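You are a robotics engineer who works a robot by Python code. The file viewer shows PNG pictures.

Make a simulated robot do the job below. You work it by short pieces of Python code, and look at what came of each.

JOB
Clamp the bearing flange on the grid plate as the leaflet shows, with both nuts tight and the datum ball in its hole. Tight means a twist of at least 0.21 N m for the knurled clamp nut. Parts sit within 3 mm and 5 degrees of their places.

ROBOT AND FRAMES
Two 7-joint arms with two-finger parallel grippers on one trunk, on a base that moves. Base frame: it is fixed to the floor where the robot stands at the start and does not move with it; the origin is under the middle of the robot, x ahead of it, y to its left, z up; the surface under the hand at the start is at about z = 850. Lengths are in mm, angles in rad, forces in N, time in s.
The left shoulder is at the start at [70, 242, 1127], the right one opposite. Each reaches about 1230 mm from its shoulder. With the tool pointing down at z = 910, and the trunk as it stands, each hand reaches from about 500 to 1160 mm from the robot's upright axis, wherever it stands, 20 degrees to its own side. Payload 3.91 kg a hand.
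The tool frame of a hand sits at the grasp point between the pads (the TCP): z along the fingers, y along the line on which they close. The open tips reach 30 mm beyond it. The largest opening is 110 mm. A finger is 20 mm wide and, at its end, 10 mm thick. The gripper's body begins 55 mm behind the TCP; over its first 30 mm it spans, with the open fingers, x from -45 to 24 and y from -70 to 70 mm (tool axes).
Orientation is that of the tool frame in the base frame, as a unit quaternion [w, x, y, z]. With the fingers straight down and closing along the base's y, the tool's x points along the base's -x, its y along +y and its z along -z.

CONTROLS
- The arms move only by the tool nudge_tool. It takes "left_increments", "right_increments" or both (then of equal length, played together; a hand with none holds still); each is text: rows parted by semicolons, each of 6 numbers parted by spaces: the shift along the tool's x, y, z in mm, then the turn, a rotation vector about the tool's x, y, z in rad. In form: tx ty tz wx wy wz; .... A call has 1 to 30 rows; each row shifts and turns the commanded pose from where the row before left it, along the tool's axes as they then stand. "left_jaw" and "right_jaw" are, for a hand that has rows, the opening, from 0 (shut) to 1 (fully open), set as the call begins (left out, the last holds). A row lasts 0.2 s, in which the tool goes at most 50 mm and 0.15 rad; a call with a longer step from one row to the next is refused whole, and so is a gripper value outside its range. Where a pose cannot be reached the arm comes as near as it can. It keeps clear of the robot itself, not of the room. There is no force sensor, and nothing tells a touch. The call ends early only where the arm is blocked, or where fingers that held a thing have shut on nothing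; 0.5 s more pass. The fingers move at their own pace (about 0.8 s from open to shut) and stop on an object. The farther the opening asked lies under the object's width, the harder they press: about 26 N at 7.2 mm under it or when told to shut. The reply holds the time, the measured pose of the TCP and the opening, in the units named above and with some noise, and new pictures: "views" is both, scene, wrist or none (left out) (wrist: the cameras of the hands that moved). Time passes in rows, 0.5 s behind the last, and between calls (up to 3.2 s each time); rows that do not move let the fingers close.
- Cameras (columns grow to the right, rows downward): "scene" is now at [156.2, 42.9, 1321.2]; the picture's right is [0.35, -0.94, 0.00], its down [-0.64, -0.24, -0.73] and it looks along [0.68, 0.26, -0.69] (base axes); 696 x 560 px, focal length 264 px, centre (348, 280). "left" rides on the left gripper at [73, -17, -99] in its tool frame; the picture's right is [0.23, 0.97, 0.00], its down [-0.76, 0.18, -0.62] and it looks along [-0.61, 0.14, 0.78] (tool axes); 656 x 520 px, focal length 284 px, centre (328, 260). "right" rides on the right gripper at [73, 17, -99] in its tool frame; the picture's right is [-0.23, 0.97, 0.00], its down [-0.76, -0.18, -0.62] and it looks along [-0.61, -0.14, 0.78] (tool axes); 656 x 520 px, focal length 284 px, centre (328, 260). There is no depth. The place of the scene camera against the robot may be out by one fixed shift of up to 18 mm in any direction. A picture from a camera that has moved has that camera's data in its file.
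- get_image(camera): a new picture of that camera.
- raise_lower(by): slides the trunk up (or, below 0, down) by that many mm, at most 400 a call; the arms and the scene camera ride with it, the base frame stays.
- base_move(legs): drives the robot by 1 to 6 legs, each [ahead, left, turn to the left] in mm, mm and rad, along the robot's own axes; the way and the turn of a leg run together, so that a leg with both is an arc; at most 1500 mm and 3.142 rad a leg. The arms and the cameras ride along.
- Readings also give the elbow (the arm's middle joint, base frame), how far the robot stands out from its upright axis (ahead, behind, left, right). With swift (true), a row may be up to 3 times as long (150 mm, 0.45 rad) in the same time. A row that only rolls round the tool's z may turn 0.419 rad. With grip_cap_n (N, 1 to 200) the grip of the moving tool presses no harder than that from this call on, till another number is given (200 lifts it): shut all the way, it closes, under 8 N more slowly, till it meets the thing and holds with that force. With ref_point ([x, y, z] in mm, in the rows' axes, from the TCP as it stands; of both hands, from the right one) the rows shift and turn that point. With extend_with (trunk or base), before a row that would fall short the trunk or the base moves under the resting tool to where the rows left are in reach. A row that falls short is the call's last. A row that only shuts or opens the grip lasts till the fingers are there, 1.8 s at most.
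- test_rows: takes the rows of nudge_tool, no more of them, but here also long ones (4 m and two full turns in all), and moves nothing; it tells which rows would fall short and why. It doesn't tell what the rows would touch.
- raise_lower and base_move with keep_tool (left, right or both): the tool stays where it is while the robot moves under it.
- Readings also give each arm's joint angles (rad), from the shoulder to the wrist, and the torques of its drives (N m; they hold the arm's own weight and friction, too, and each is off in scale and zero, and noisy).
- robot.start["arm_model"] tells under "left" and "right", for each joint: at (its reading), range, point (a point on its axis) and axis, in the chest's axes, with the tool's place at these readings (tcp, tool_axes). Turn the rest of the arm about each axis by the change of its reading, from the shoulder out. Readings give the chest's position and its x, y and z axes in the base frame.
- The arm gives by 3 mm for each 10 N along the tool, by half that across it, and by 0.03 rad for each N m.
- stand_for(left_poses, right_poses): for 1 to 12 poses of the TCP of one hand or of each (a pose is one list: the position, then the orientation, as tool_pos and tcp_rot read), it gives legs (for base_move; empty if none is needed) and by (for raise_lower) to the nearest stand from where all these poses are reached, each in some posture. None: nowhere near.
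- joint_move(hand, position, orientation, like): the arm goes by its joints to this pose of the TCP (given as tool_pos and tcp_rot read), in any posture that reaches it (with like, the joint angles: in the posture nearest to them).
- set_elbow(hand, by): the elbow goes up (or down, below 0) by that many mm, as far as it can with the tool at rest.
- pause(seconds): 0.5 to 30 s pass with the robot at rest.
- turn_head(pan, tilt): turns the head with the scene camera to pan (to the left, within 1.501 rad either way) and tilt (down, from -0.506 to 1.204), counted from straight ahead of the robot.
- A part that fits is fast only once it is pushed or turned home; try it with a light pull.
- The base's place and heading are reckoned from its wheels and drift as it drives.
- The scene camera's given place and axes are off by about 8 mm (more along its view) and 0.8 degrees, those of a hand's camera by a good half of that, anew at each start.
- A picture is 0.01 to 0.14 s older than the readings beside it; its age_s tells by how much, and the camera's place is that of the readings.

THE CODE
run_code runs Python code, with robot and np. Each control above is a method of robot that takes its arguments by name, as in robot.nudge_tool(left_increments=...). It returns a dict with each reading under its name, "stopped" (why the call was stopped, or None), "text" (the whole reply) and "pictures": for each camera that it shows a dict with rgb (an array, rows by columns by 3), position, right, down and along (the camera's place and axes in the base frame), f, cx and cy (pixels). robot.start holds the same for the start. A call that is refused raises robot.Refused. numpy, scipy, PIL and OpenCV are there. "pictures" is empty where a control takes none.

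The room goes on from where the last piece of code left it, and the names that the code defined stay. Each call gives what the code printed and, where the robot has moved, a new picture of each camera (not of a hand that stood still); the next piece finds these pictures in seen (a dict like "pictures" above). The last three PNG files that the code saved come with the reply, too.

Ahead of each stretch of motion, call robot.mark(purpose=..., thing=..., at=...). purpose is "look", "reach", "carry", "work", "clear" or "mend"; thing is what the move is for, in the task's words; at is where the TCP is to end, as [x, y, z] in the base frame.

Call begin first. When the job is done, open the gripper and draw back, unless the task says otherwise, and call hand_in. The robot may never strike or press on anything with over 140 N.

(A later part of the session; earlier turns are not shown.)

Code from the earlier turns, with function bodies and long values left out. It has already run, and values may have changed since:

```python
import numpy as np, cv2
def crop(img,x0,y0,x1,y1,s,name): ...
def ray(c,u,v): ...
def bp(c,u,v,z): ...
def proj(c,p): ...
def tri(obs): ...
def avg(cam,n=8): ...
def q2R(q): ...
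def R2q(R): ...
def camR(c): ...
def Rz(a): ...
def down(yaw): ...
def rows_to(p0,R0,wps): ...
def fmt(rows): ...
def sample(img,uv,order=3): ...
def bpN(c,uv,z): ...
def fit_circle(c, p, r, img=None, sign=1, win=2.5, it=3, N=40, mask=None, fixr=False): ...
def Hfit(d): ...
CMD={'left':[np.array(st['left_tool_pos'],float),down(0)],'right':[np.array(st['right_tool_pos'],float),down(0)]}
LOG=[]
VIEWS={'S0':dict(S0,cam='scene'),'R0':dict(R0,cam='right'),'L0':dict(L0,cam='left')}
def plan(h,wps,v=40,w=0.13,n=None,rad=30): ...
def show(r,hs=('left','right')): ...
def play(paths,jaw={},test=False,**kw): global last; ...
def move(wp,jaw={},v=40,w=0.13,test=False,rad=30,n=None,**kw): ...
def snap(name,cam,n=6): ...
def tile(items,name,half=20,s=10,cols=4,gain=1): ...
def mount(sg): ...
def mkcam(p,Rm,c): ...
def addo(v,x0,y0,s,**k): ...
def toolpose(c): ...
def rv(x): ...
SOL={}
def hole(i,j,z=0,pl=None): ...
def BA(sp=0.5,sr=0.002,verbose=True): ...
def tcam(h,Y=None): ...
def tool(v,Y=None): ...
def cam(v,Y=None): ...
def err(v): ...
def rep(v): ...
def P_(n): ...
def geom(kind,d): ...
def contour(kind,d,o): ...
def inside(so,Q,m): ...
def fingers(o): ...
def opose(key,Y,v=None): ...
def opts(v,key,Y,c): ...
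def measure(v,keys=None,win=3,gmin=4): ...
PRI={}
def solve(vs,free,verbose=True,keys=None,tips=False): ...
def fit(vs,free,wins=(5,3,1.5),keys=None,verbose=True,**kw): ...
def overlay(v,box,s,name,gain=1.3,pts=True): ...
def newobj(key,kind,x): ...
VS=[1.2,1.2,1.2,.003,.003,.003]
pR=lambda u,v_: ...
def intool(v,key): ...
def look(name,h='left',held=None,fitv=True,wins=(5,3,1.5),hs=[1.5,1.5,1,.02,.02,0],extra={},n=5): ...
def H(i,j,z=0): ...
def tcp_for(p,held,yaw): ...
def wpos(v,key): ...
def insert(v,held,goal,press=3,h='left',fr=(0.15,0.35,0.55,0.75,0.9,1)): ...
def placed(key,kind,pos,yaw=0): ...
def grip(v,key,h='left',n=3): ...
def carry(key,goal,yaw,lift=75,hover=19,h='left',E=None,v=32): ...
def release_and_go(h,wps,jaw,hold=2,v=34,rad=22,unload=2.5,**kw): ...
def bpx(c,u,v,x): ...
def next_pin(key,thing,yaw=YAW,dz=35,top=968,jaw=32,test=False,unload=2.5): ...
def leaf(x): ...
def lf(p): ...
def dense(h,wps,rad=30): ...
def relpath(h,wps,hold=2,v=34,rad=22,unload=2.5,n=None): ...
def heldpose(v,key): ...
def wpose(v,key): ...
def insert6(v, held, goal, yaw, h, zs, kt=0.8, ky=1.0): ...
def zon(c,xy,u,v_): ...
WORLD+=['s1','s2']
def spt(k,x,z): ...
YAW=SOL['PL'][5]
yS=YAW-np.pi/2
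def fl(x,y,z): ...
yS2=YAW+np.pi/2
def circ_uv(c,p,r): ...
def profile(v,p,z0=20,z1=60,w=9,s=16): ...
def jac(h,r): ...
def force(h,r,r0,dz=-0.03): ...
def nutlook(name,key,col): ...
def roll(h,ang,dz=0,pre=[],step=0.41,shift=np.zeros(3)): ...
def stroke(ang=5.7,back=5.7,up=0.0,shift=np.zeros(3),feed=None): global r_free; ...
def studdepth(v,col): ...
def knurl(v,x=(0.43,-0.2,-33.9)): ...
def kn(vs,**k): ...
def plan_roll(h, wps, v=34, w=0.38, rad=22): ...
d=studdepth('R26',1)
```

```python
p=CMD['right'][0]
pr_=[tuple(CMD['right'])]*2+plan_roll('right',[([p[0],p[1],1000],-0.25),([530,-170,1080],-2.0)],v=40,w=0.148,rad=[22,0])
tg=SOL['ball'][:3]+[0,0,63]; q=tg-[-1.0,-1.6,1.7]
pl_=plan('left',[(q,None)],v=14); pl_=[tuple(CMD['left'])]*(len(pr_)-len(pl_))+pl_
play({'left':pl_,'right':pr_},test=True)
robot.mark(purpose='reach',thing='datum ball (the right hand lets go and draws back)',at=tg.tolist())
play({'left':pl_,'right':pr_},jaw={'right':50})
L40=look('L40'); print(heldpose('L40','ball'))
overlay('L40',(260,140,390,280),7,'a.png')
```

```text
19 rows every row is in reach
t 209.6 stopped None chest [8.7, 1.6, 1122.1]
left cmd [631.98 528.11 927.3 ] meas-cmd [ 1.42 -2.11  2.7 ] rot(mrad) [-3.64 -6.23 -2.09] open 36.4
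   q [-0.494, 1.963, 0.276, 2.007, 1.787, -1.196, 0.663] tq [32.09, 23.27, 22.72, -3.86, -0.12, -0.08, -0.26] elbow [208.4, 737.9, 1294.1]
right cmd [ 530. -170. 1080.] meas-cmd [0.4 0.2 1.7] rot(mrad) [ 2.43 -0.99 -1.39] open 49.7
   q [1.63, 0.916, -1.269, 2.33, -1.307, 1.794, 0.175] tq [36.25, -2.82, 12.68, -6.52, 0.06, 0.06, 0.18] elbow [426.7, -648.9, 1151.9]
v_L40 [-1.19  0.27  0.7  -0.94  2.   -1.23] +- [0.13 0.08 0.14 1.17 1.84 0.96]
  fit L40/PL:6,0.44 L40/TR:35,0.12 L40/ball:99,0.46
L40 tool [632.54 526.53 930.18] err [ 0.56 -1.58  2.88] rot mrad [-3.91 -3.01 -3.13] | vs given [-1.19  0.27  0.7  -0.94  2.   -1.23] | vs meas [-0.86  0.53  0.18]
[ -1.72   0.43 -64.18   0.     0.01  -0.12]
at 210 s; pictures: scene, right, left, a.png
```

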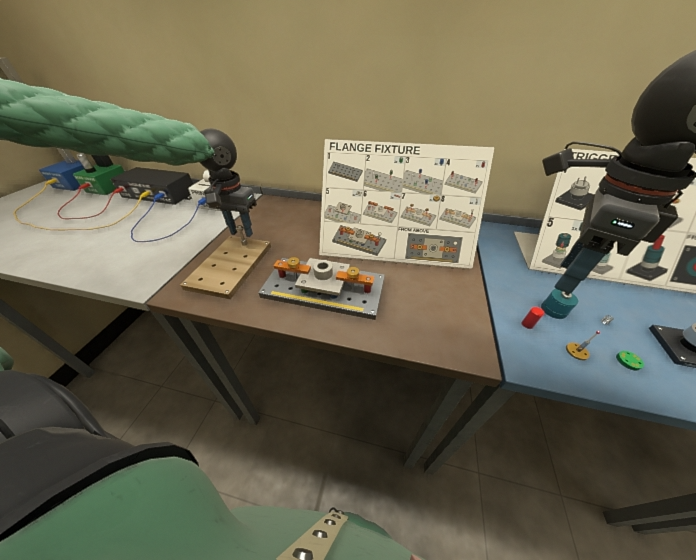

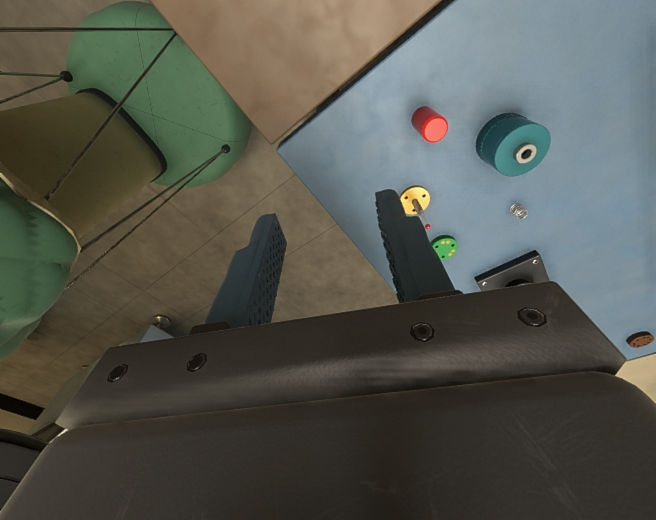

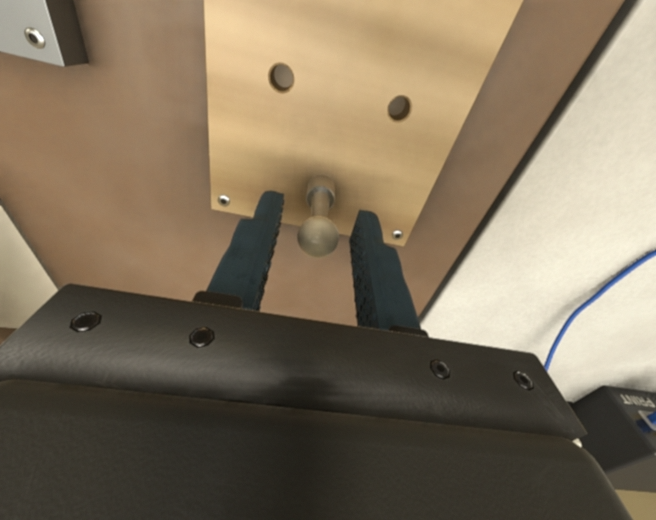

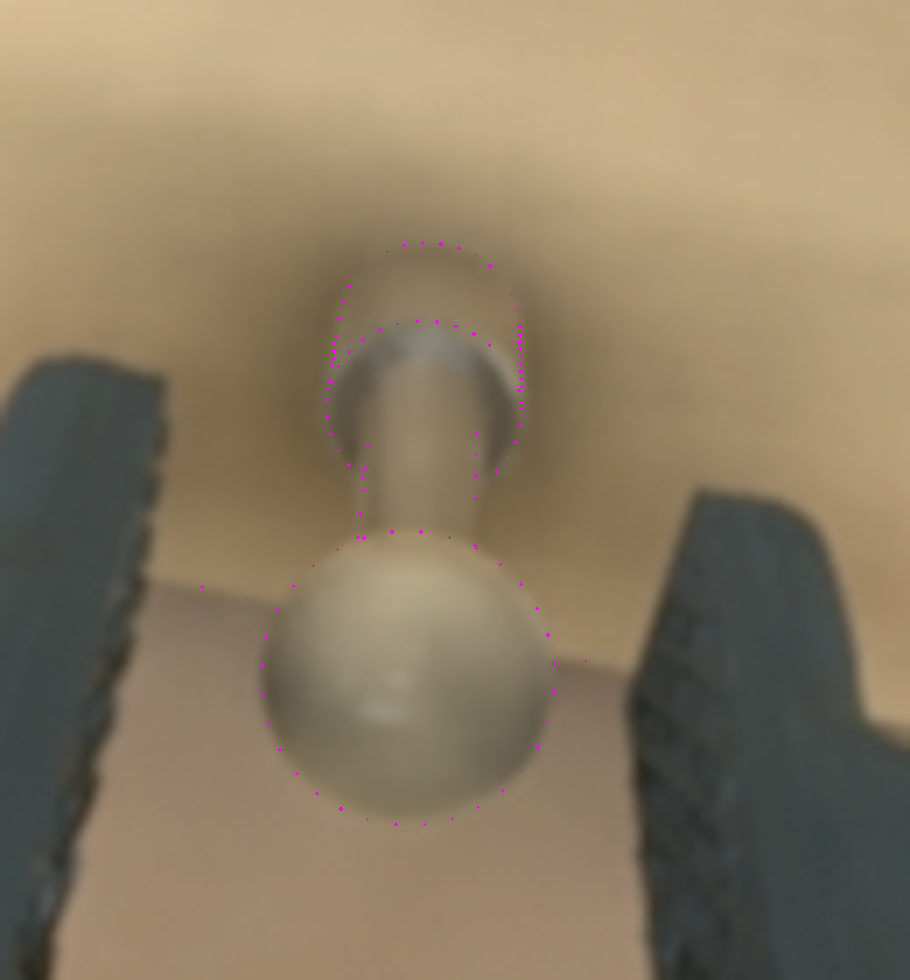

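```python
PRI['d_ball']=SOL['d_ball'].copy()
fit(['L39','L40','L14'],{'v_L40':VS,'ball':[1,1,0,.01,.01,0],'d_ball':[1,2,1,1,3,0,0]},keys=['ball','TR','PL'],wins=(2,1.5))
r=grip('L40','ball'); assert 15<r['left_opening']<21
EL=np.array([-0.2,-1.4,1.5]); tg=tcp_for(H(6,2),'h_ball',YAW); q=tg-EL; p=CMD['left'][0]
wp={'left':[(p+[0,0,70],None),([q[0],q[1],p[2]+70],None),(q+[0,0,19],None)]}
CMD['left'][0]=p+[0,0,12]; path=plan('left',wp['left'],v=30,rad=24); CMD['left'][0]=p
path=[(p+[0,0,5],CMD['left'][1]),(p+[0,0,12],CMD['left'][1])]+path
play({'left':path},test=True)
robot.mark(purpose='carry',thing='datum ball',at=tg.tolist())
r_free=play({'left':path})
HB=[4,2,0,.03,.06,0]
L41=look('L41',held='h_ball',hs=HB)
a=wpose('L41','h_ball'); print(a[0]-H(6,2),a[1])
overlay('L41',(260,130,390,280),7,'a.png')
```

```text
v_L40 [-1.34  0.21  0.69  0.1   1.44 -0.64] +- [0.16 0.11 0.14 1.39 1.94 0.97]
ball [630.91 526.41 866.    -4.86  11.59   0.  ] +- [0.09 0.08 2.57 4.3 ]
d_ball [ 7.76 15.47  4.52  9.55 51.99  4.8  11.08] +- [0.05 0.17 0.1  0.05 0.34]
  fit L39/PL:13,0.10 L39/TR:41,0.10 L39/ball:87,0.18 L40/PL:6,0.28 L40/TR:35,0.09 L40/ball:103,0.39 L14/PL:249,0.20 L14/TR:24,0.40 L14/ball:64,0.19
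t 210.8 stopped None chest [8.7, 1.8, 1121.9]
left cmd [631.94 528.42 927.3 ] meas-cmd [ 0.96 -2.22  2.4 ] rot(mrad) [-5.76 -4.35 -2.09] open 17.3
   q [-0.494, 1.962, 0.276, 2.007, 1.787, -1.197, 0.661] tq [33.5, 23.14, 23.29, -3.6, -0.08, -0.21, -0.33] elbow [200.7, 739.1, 1295.2]
20 rows every row is in reach
t 215.8 stopped None chest [9.8, -1.5, 1121.6]
left cmd [613.62 145.06 947.67] meas-cmd [ 0.48 -0.16  1.23] rot(mrad) [ 2.23 -3.88 -2.09] open 17.3
   q [-0.885, 2.489, 0.81, 2.192, 1.866, -1.044, 1.372] tq [48.63, 6.82, 20.06, -4.8, 0.0, -0.19, -0.34] elbow [431.2, 550.5, 1385.4]
v_L41 [-2.03  0.29  0.39 -0.21  1.89  0.96] +- [0.05 0.04 0.1  0.47 0.67 0.32]
  fit L41/PL:118,0.22 L41/TR:16,0.17 L41/rB_p:6,0.14 L41/FL_p:204,0.23 L41/s1_p:78,0.49 L41/s2_p:20,0.32 L41/n2_p:60,0.57 L41/n1_p:24,0.51 L41/rA_p:3,0.30
h_ball [ -0.76   0.21 -64.17  -4.64   9.65   0.  ] +- [0.1  0.09 3.33 2.76]
  fit L41/h_ball:86,0.38
L41 tool [612.24 144.48 949.44] err [-1.38 -0.58  1.77] rot mrad [1.23 0.24 0.36] | vs given [-2.03  0.29  0.39 -0.21  1.89  0.96] | vs meas [-1.86 -0.42  0.54]
[-0.28  1.07 19.27] [-4.52  9.27  0.02]
at 216 s; pictures: scene, left, a.png
```

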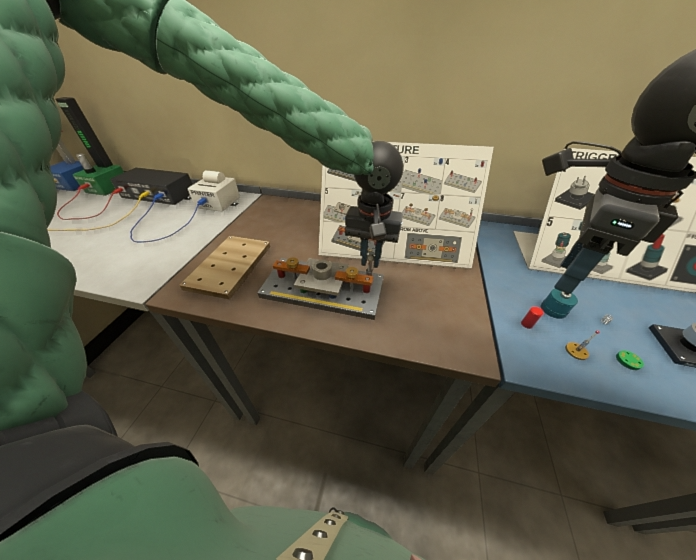

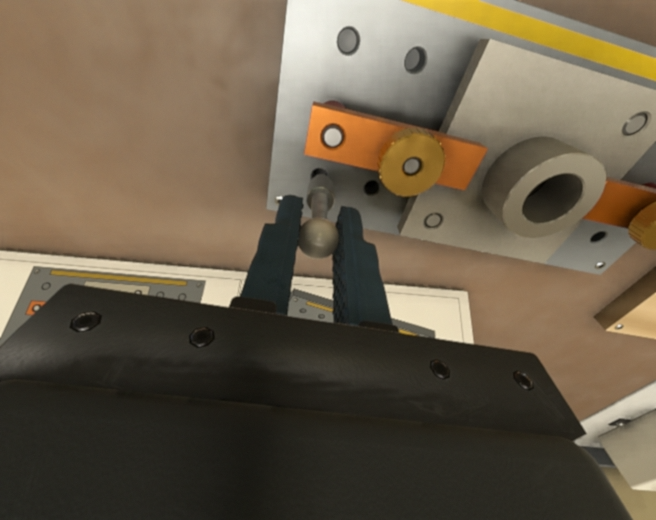

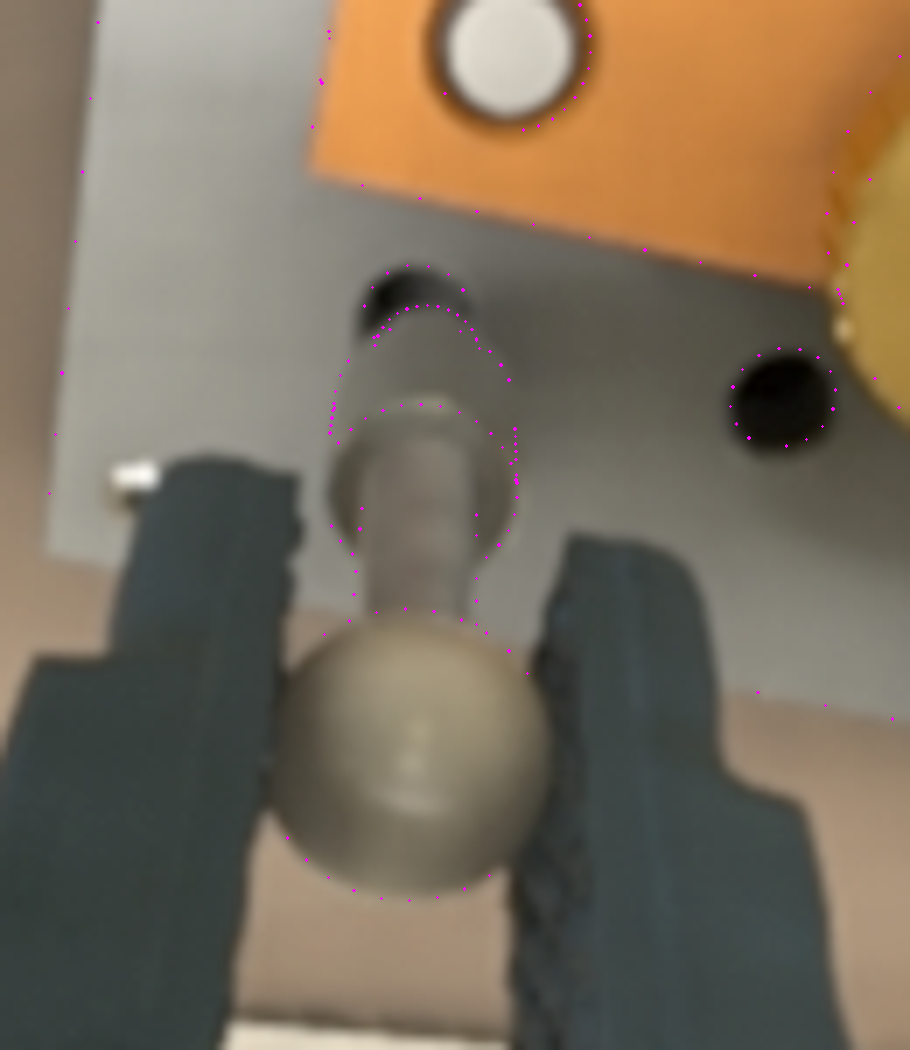

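```python
insert('L41','h_ball',H(6,2)+[-0.3,0.1,0],press=2.0,fr=(0.12,0.3,0.5,0.7,0.88,1))
L42=look('L42',held='h_ball',hs=HB)
a=wpose('L42','h_ball'); print(a[0]-H(6,2),a[1]); print(force('left',LOG[-1][0],r_free,dz=-0.06))
overlay('L42',(260,130,390,280),7,'a.png',pts=False)
```

```text
delta [ -0.02  -0.97 -19.27]
t 217.3 stopped None chest [9.6, -1.5, 1121.7]
left cmd [613.6  144.09 926.39] meas-cmd [0.7  0.01 3.01] rot(mrad) [ 2.23 -3.88 -2.09] open 17.3
   q [-0.908, 2.505, 0.792, 2.192, 1.833, -1.014, 1.391] tq [46.17, 7.07, 17.76, -3.73, 0.09, -0.01, -0.38] elbow [439.3, 542.3, 1378.9]
v_L42 [-0.8   0.24  0.19 -1.74  0.12  1.54] +- [0.04 0.04 0.08 0.47 0.73 0.39]
  fit L42/PL:90,0.24 L42/TR:9,0.23 L42/bB_p:3,0.59 L42/rB_p:8,0.17 L42/FL_p:172,0.26 L42/s1_p:77,0.57 L42/s2_p:5,0.74 L42/n2_p:83,0.58
h_ball [ -1.02   0.61 -64.17   2.19  14.22   0.  ] +- [0.18 0.1  3.81 4.69]
  fit L42/h_ball:74,0.30
L42 tool [612.68 142.92 930.12] err [-0.93 -1.17  3.72] rot mrad [ 0.87 -3.59  0.63] | vs given [-0.8   0.24  0.19 -1.74  0.12  1.54] | vs meas [-1.62 -1.18  0.72]
[ 0.09 -0.15 -0.05] [ 1.36 10.79 -0.01]
(array([0.17, 0.68, 5.3 ]), array([ 0.42, -0.28, -0.56,  0.19,  0.  ,  0.03, -0.04]))
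at 217 s; pictures: scene, left, a.png
```

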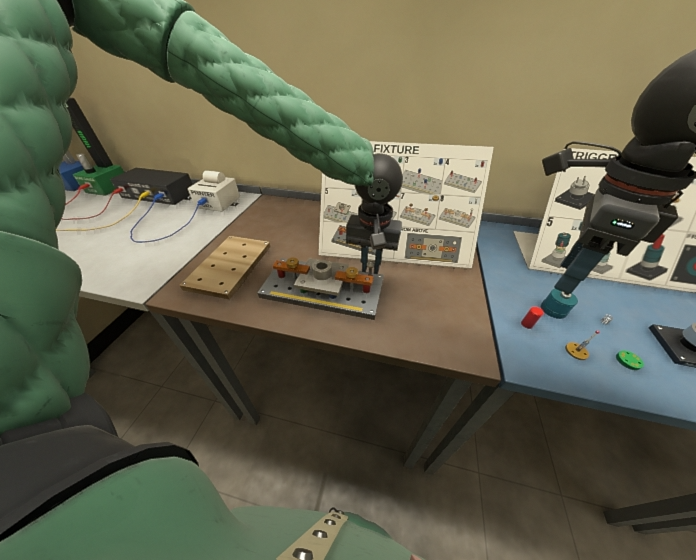

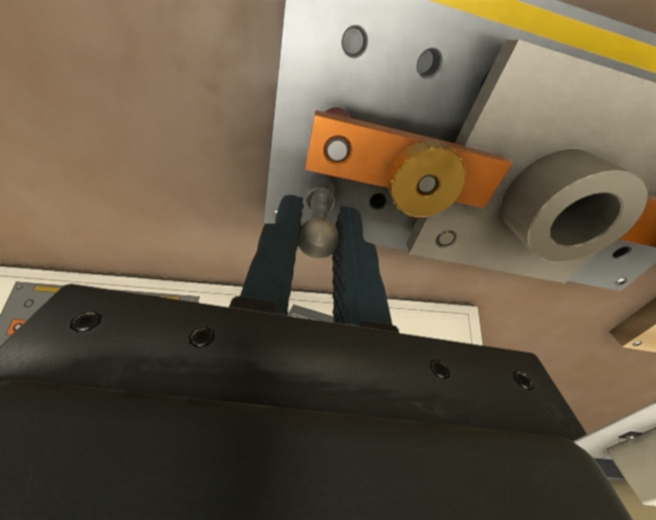

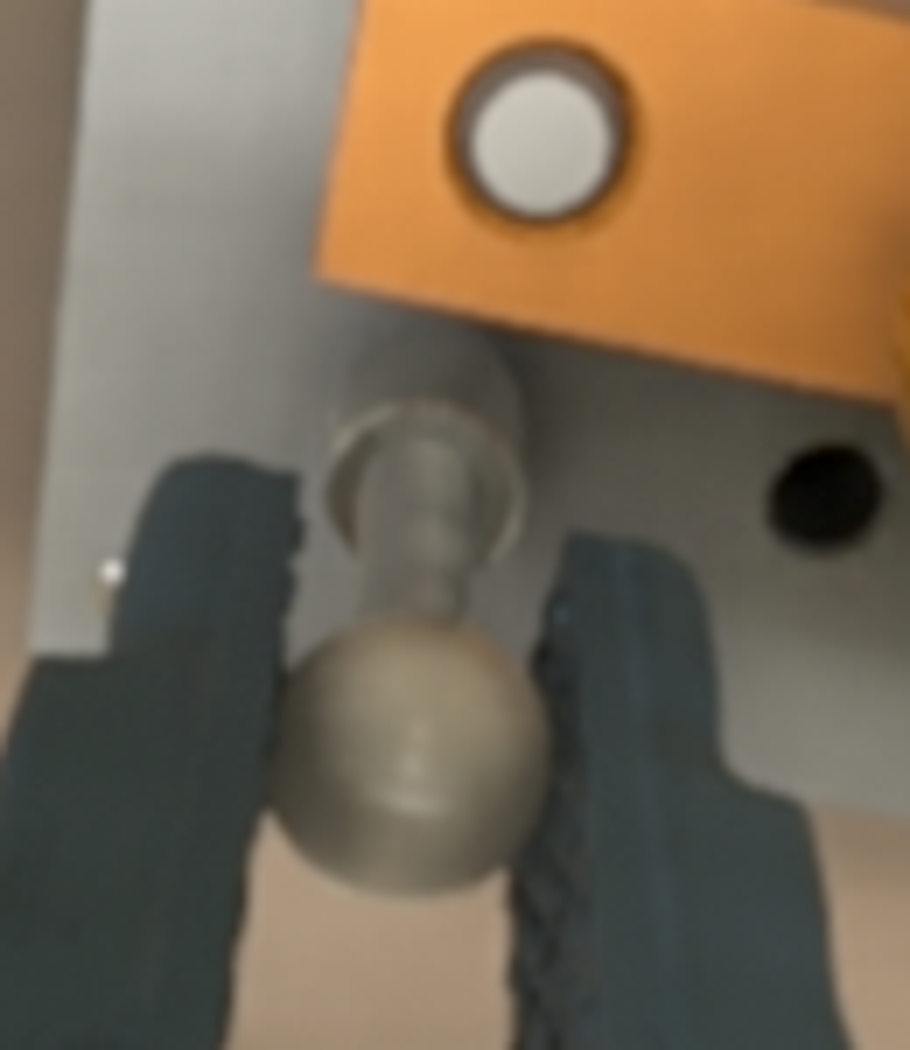

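```python
placed('ball','ball',H(6,2))
robot.mark(purpose='clear',thing='datum ball',at=[560,400,1090])
p=CMD['left'][0]
play({'left':relpath('left',[([p[0],p[1],1005],None),([560,400,1090],None)],unload=2,rad=30,v=36)},jaw={'left':50})
L43=look('L43'); S7=snap('S7','scene',10); S7['objs']=list(WORLD); SOL['v_S7']=np.zeros(6)
fit(['S7'],{'v_S7':VS},wins=(2,1.5),verbose=False)
G=[1.5,1.5,1.5,.02,.02,0]; G2=[1.5,1.5,1.5,.02,.02,.03]
fit(['L43','S7','L41'],{'FL_p':G2,'s1_p':G2,'s2_p':G2,'n1_p':G,'n2_p':G,'ball_p':G},wins=(2,1.5),verbose=False)
for k,(g,ya) in dict(FL_p=(H(3,1,22),YAW),s1_p=(H(5,1,30),yS),s2_p=(H(1,1,30),yS2),n2_p=(H(5,1,40),0),n1_p=(H(1,1,40),0),ball_p=(H(6,2),0)).items(): print(k,SOL[k][:3]-g,np.degrees(SOL[k][3:]-[0,0,ya]))
crop(S7['rgb'],245,215,485,335,6,'a.png'); crop(L43['rgb'],40,10,340,200,5,'b.png')
```

```text
t 221.2 stopped None chest [8.2, 2.1, 1121.5]
left cmd [ 560.  400. 1090.] meas-cmd [ 0.6 -1.5 -1. ] rot(mrad) [ 2.23 -3.88 -2.09] open 50.5
   q [-0.469, 1.916, 0.684, 2.22, 1.918, -1.527, 0.949] tq [28.71, 21.31, 21.91, -5.71, -0.03, -0.09, -0.26] elbow [186.9, 743.5, 1290.9]
v_L43 [-0.9   0.17  0.46  0.12  0.75  0.02] +- [0.19 0.13 0.08 0.51 0.86 0.24]
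  fit L43/PL:150,0.20 L43/TR:90,0.10 L43/rA_p:6,0.26 L43/rB_p:8,0.34 L43/FL_p:181,0.30 L43/s1_p:41,0.75 L43/s2_p:67,0.31 L43/n2_p:84,0.57 L43/n1_p:74,0.60 L43/ball_p:80,0.44
L43 tool [ 558.8   399.3  1090.09] err [-1.2  -0.7   0.09] rot mrad [ 1.11 -2.26 -0.72] | vs given [-0.9   0.17  0.46  0.12  0.75  0.02] | vs meas [-1.8   0.8   1.09]
FL_p [ 0.29 -0.53  0.2 ] [ 0.14 -0.01  0.06]
s1_p [-0.29  0.17 -0.25] [-0.5   0.03  0.19]
s2_p [ 0.29  0.28 -0.81] [ 0.26  0.51 -0.05]
n2_p [0.65 0.25 0.53] [ 1.28 -0.61  0.  ]
n1_p [ 0.34 -0.59  0.47] [-2.31  0.75  0.  ]
ball_p [0.06 0.29 0.8 ] [0.64 0.16 0.  ]
at 221 s; pictures: scene, left, a.png, b.png
```

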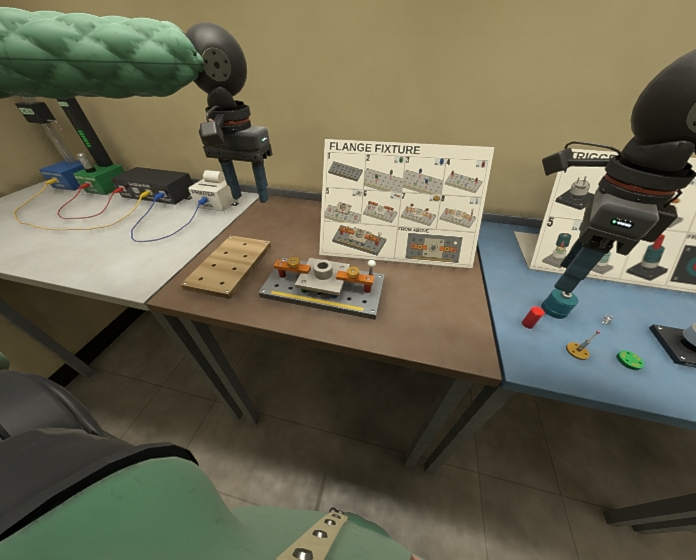

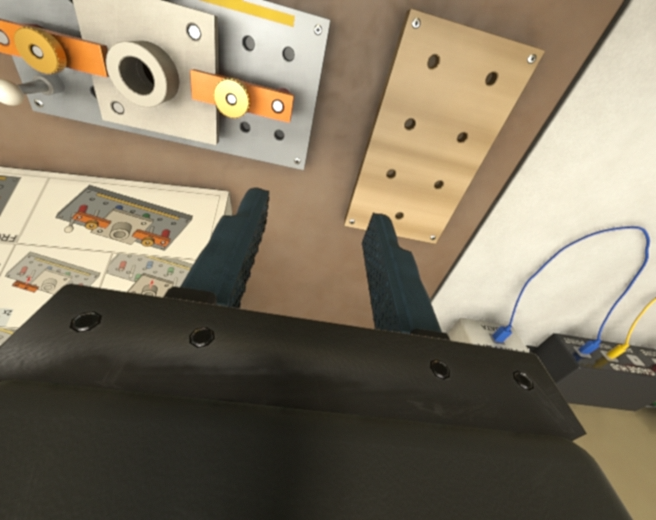

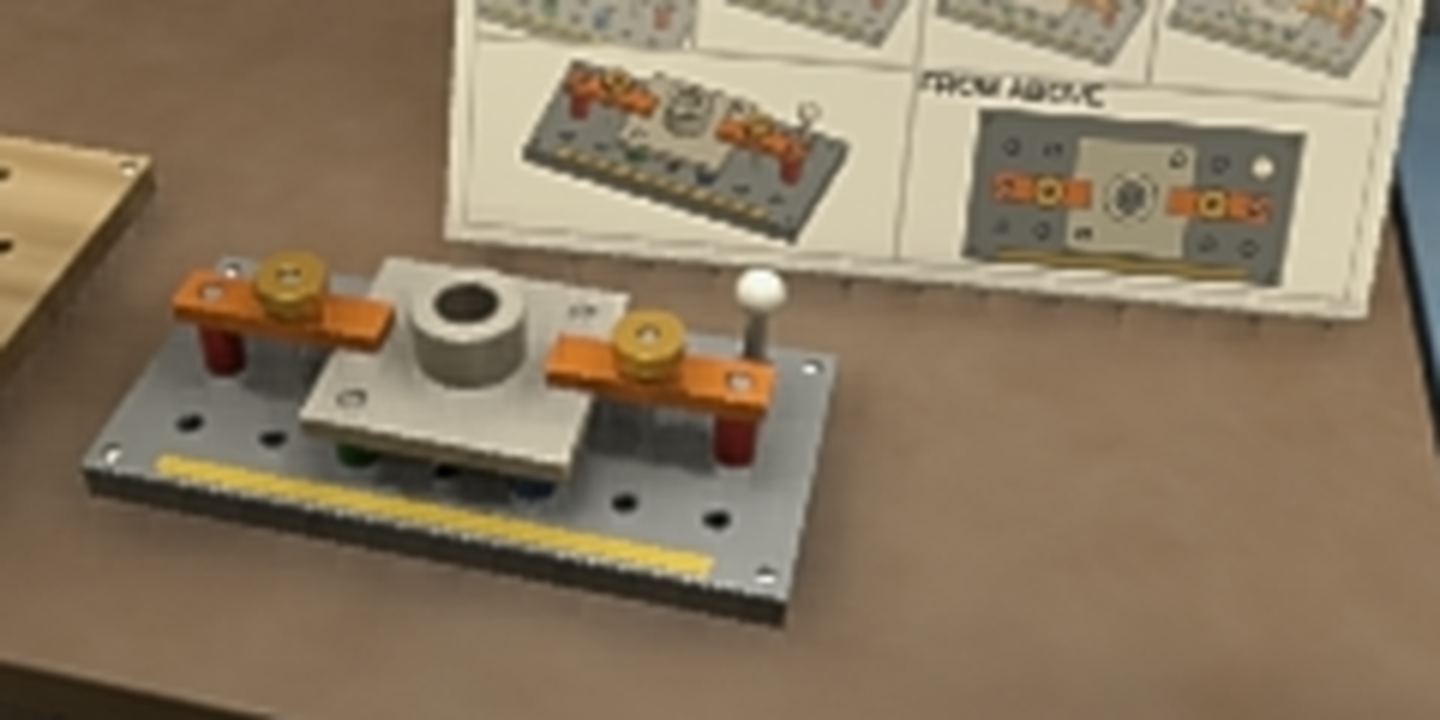

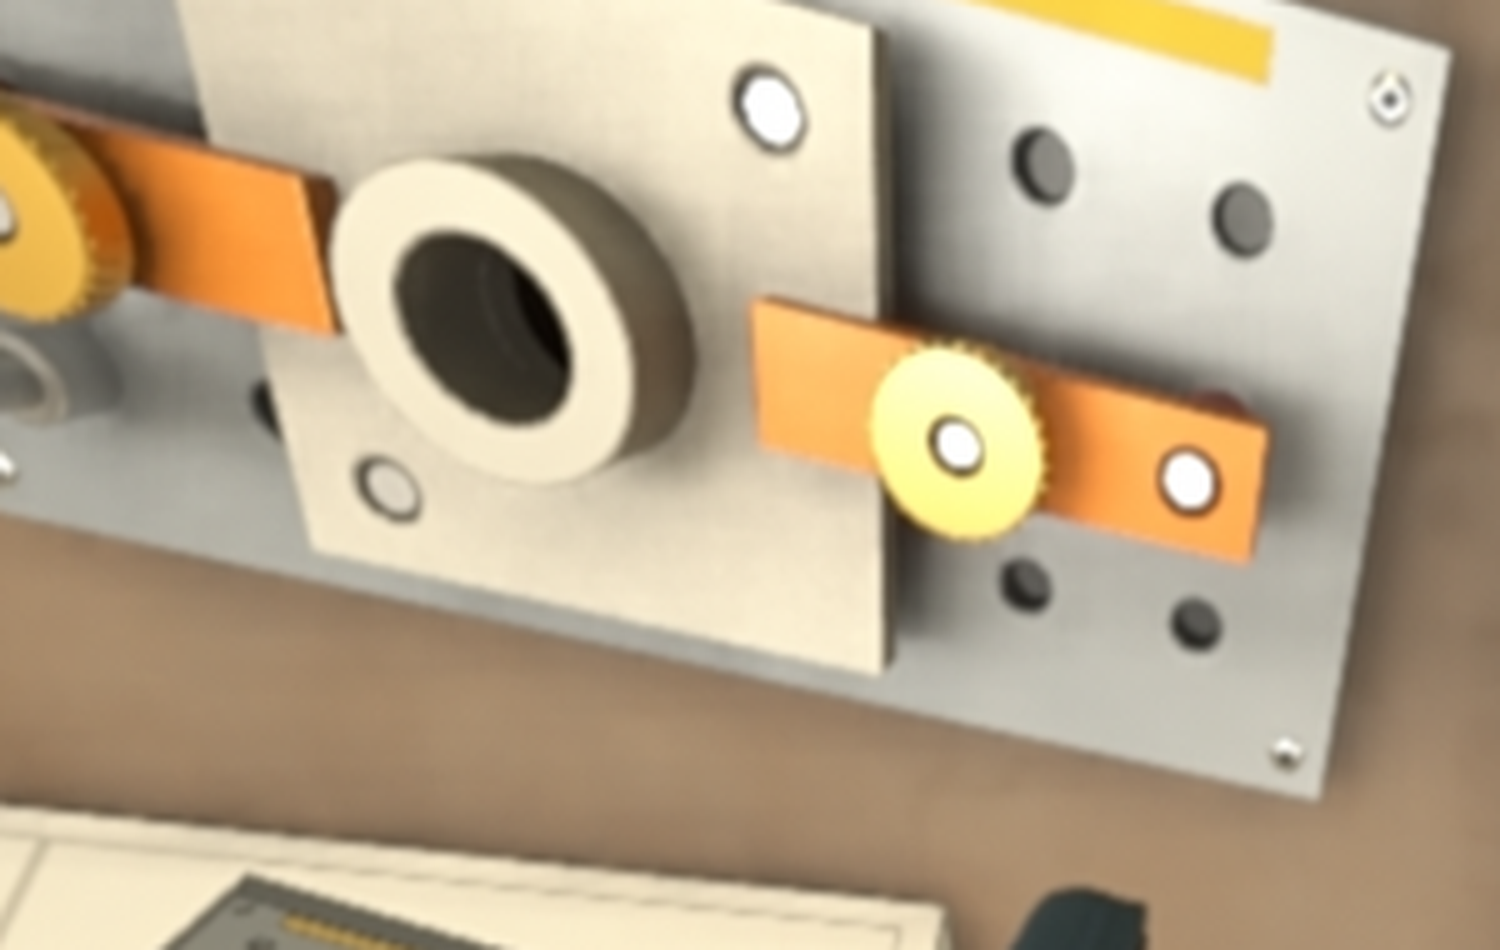

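Request:
hand_in()

```text
Handed in.
```

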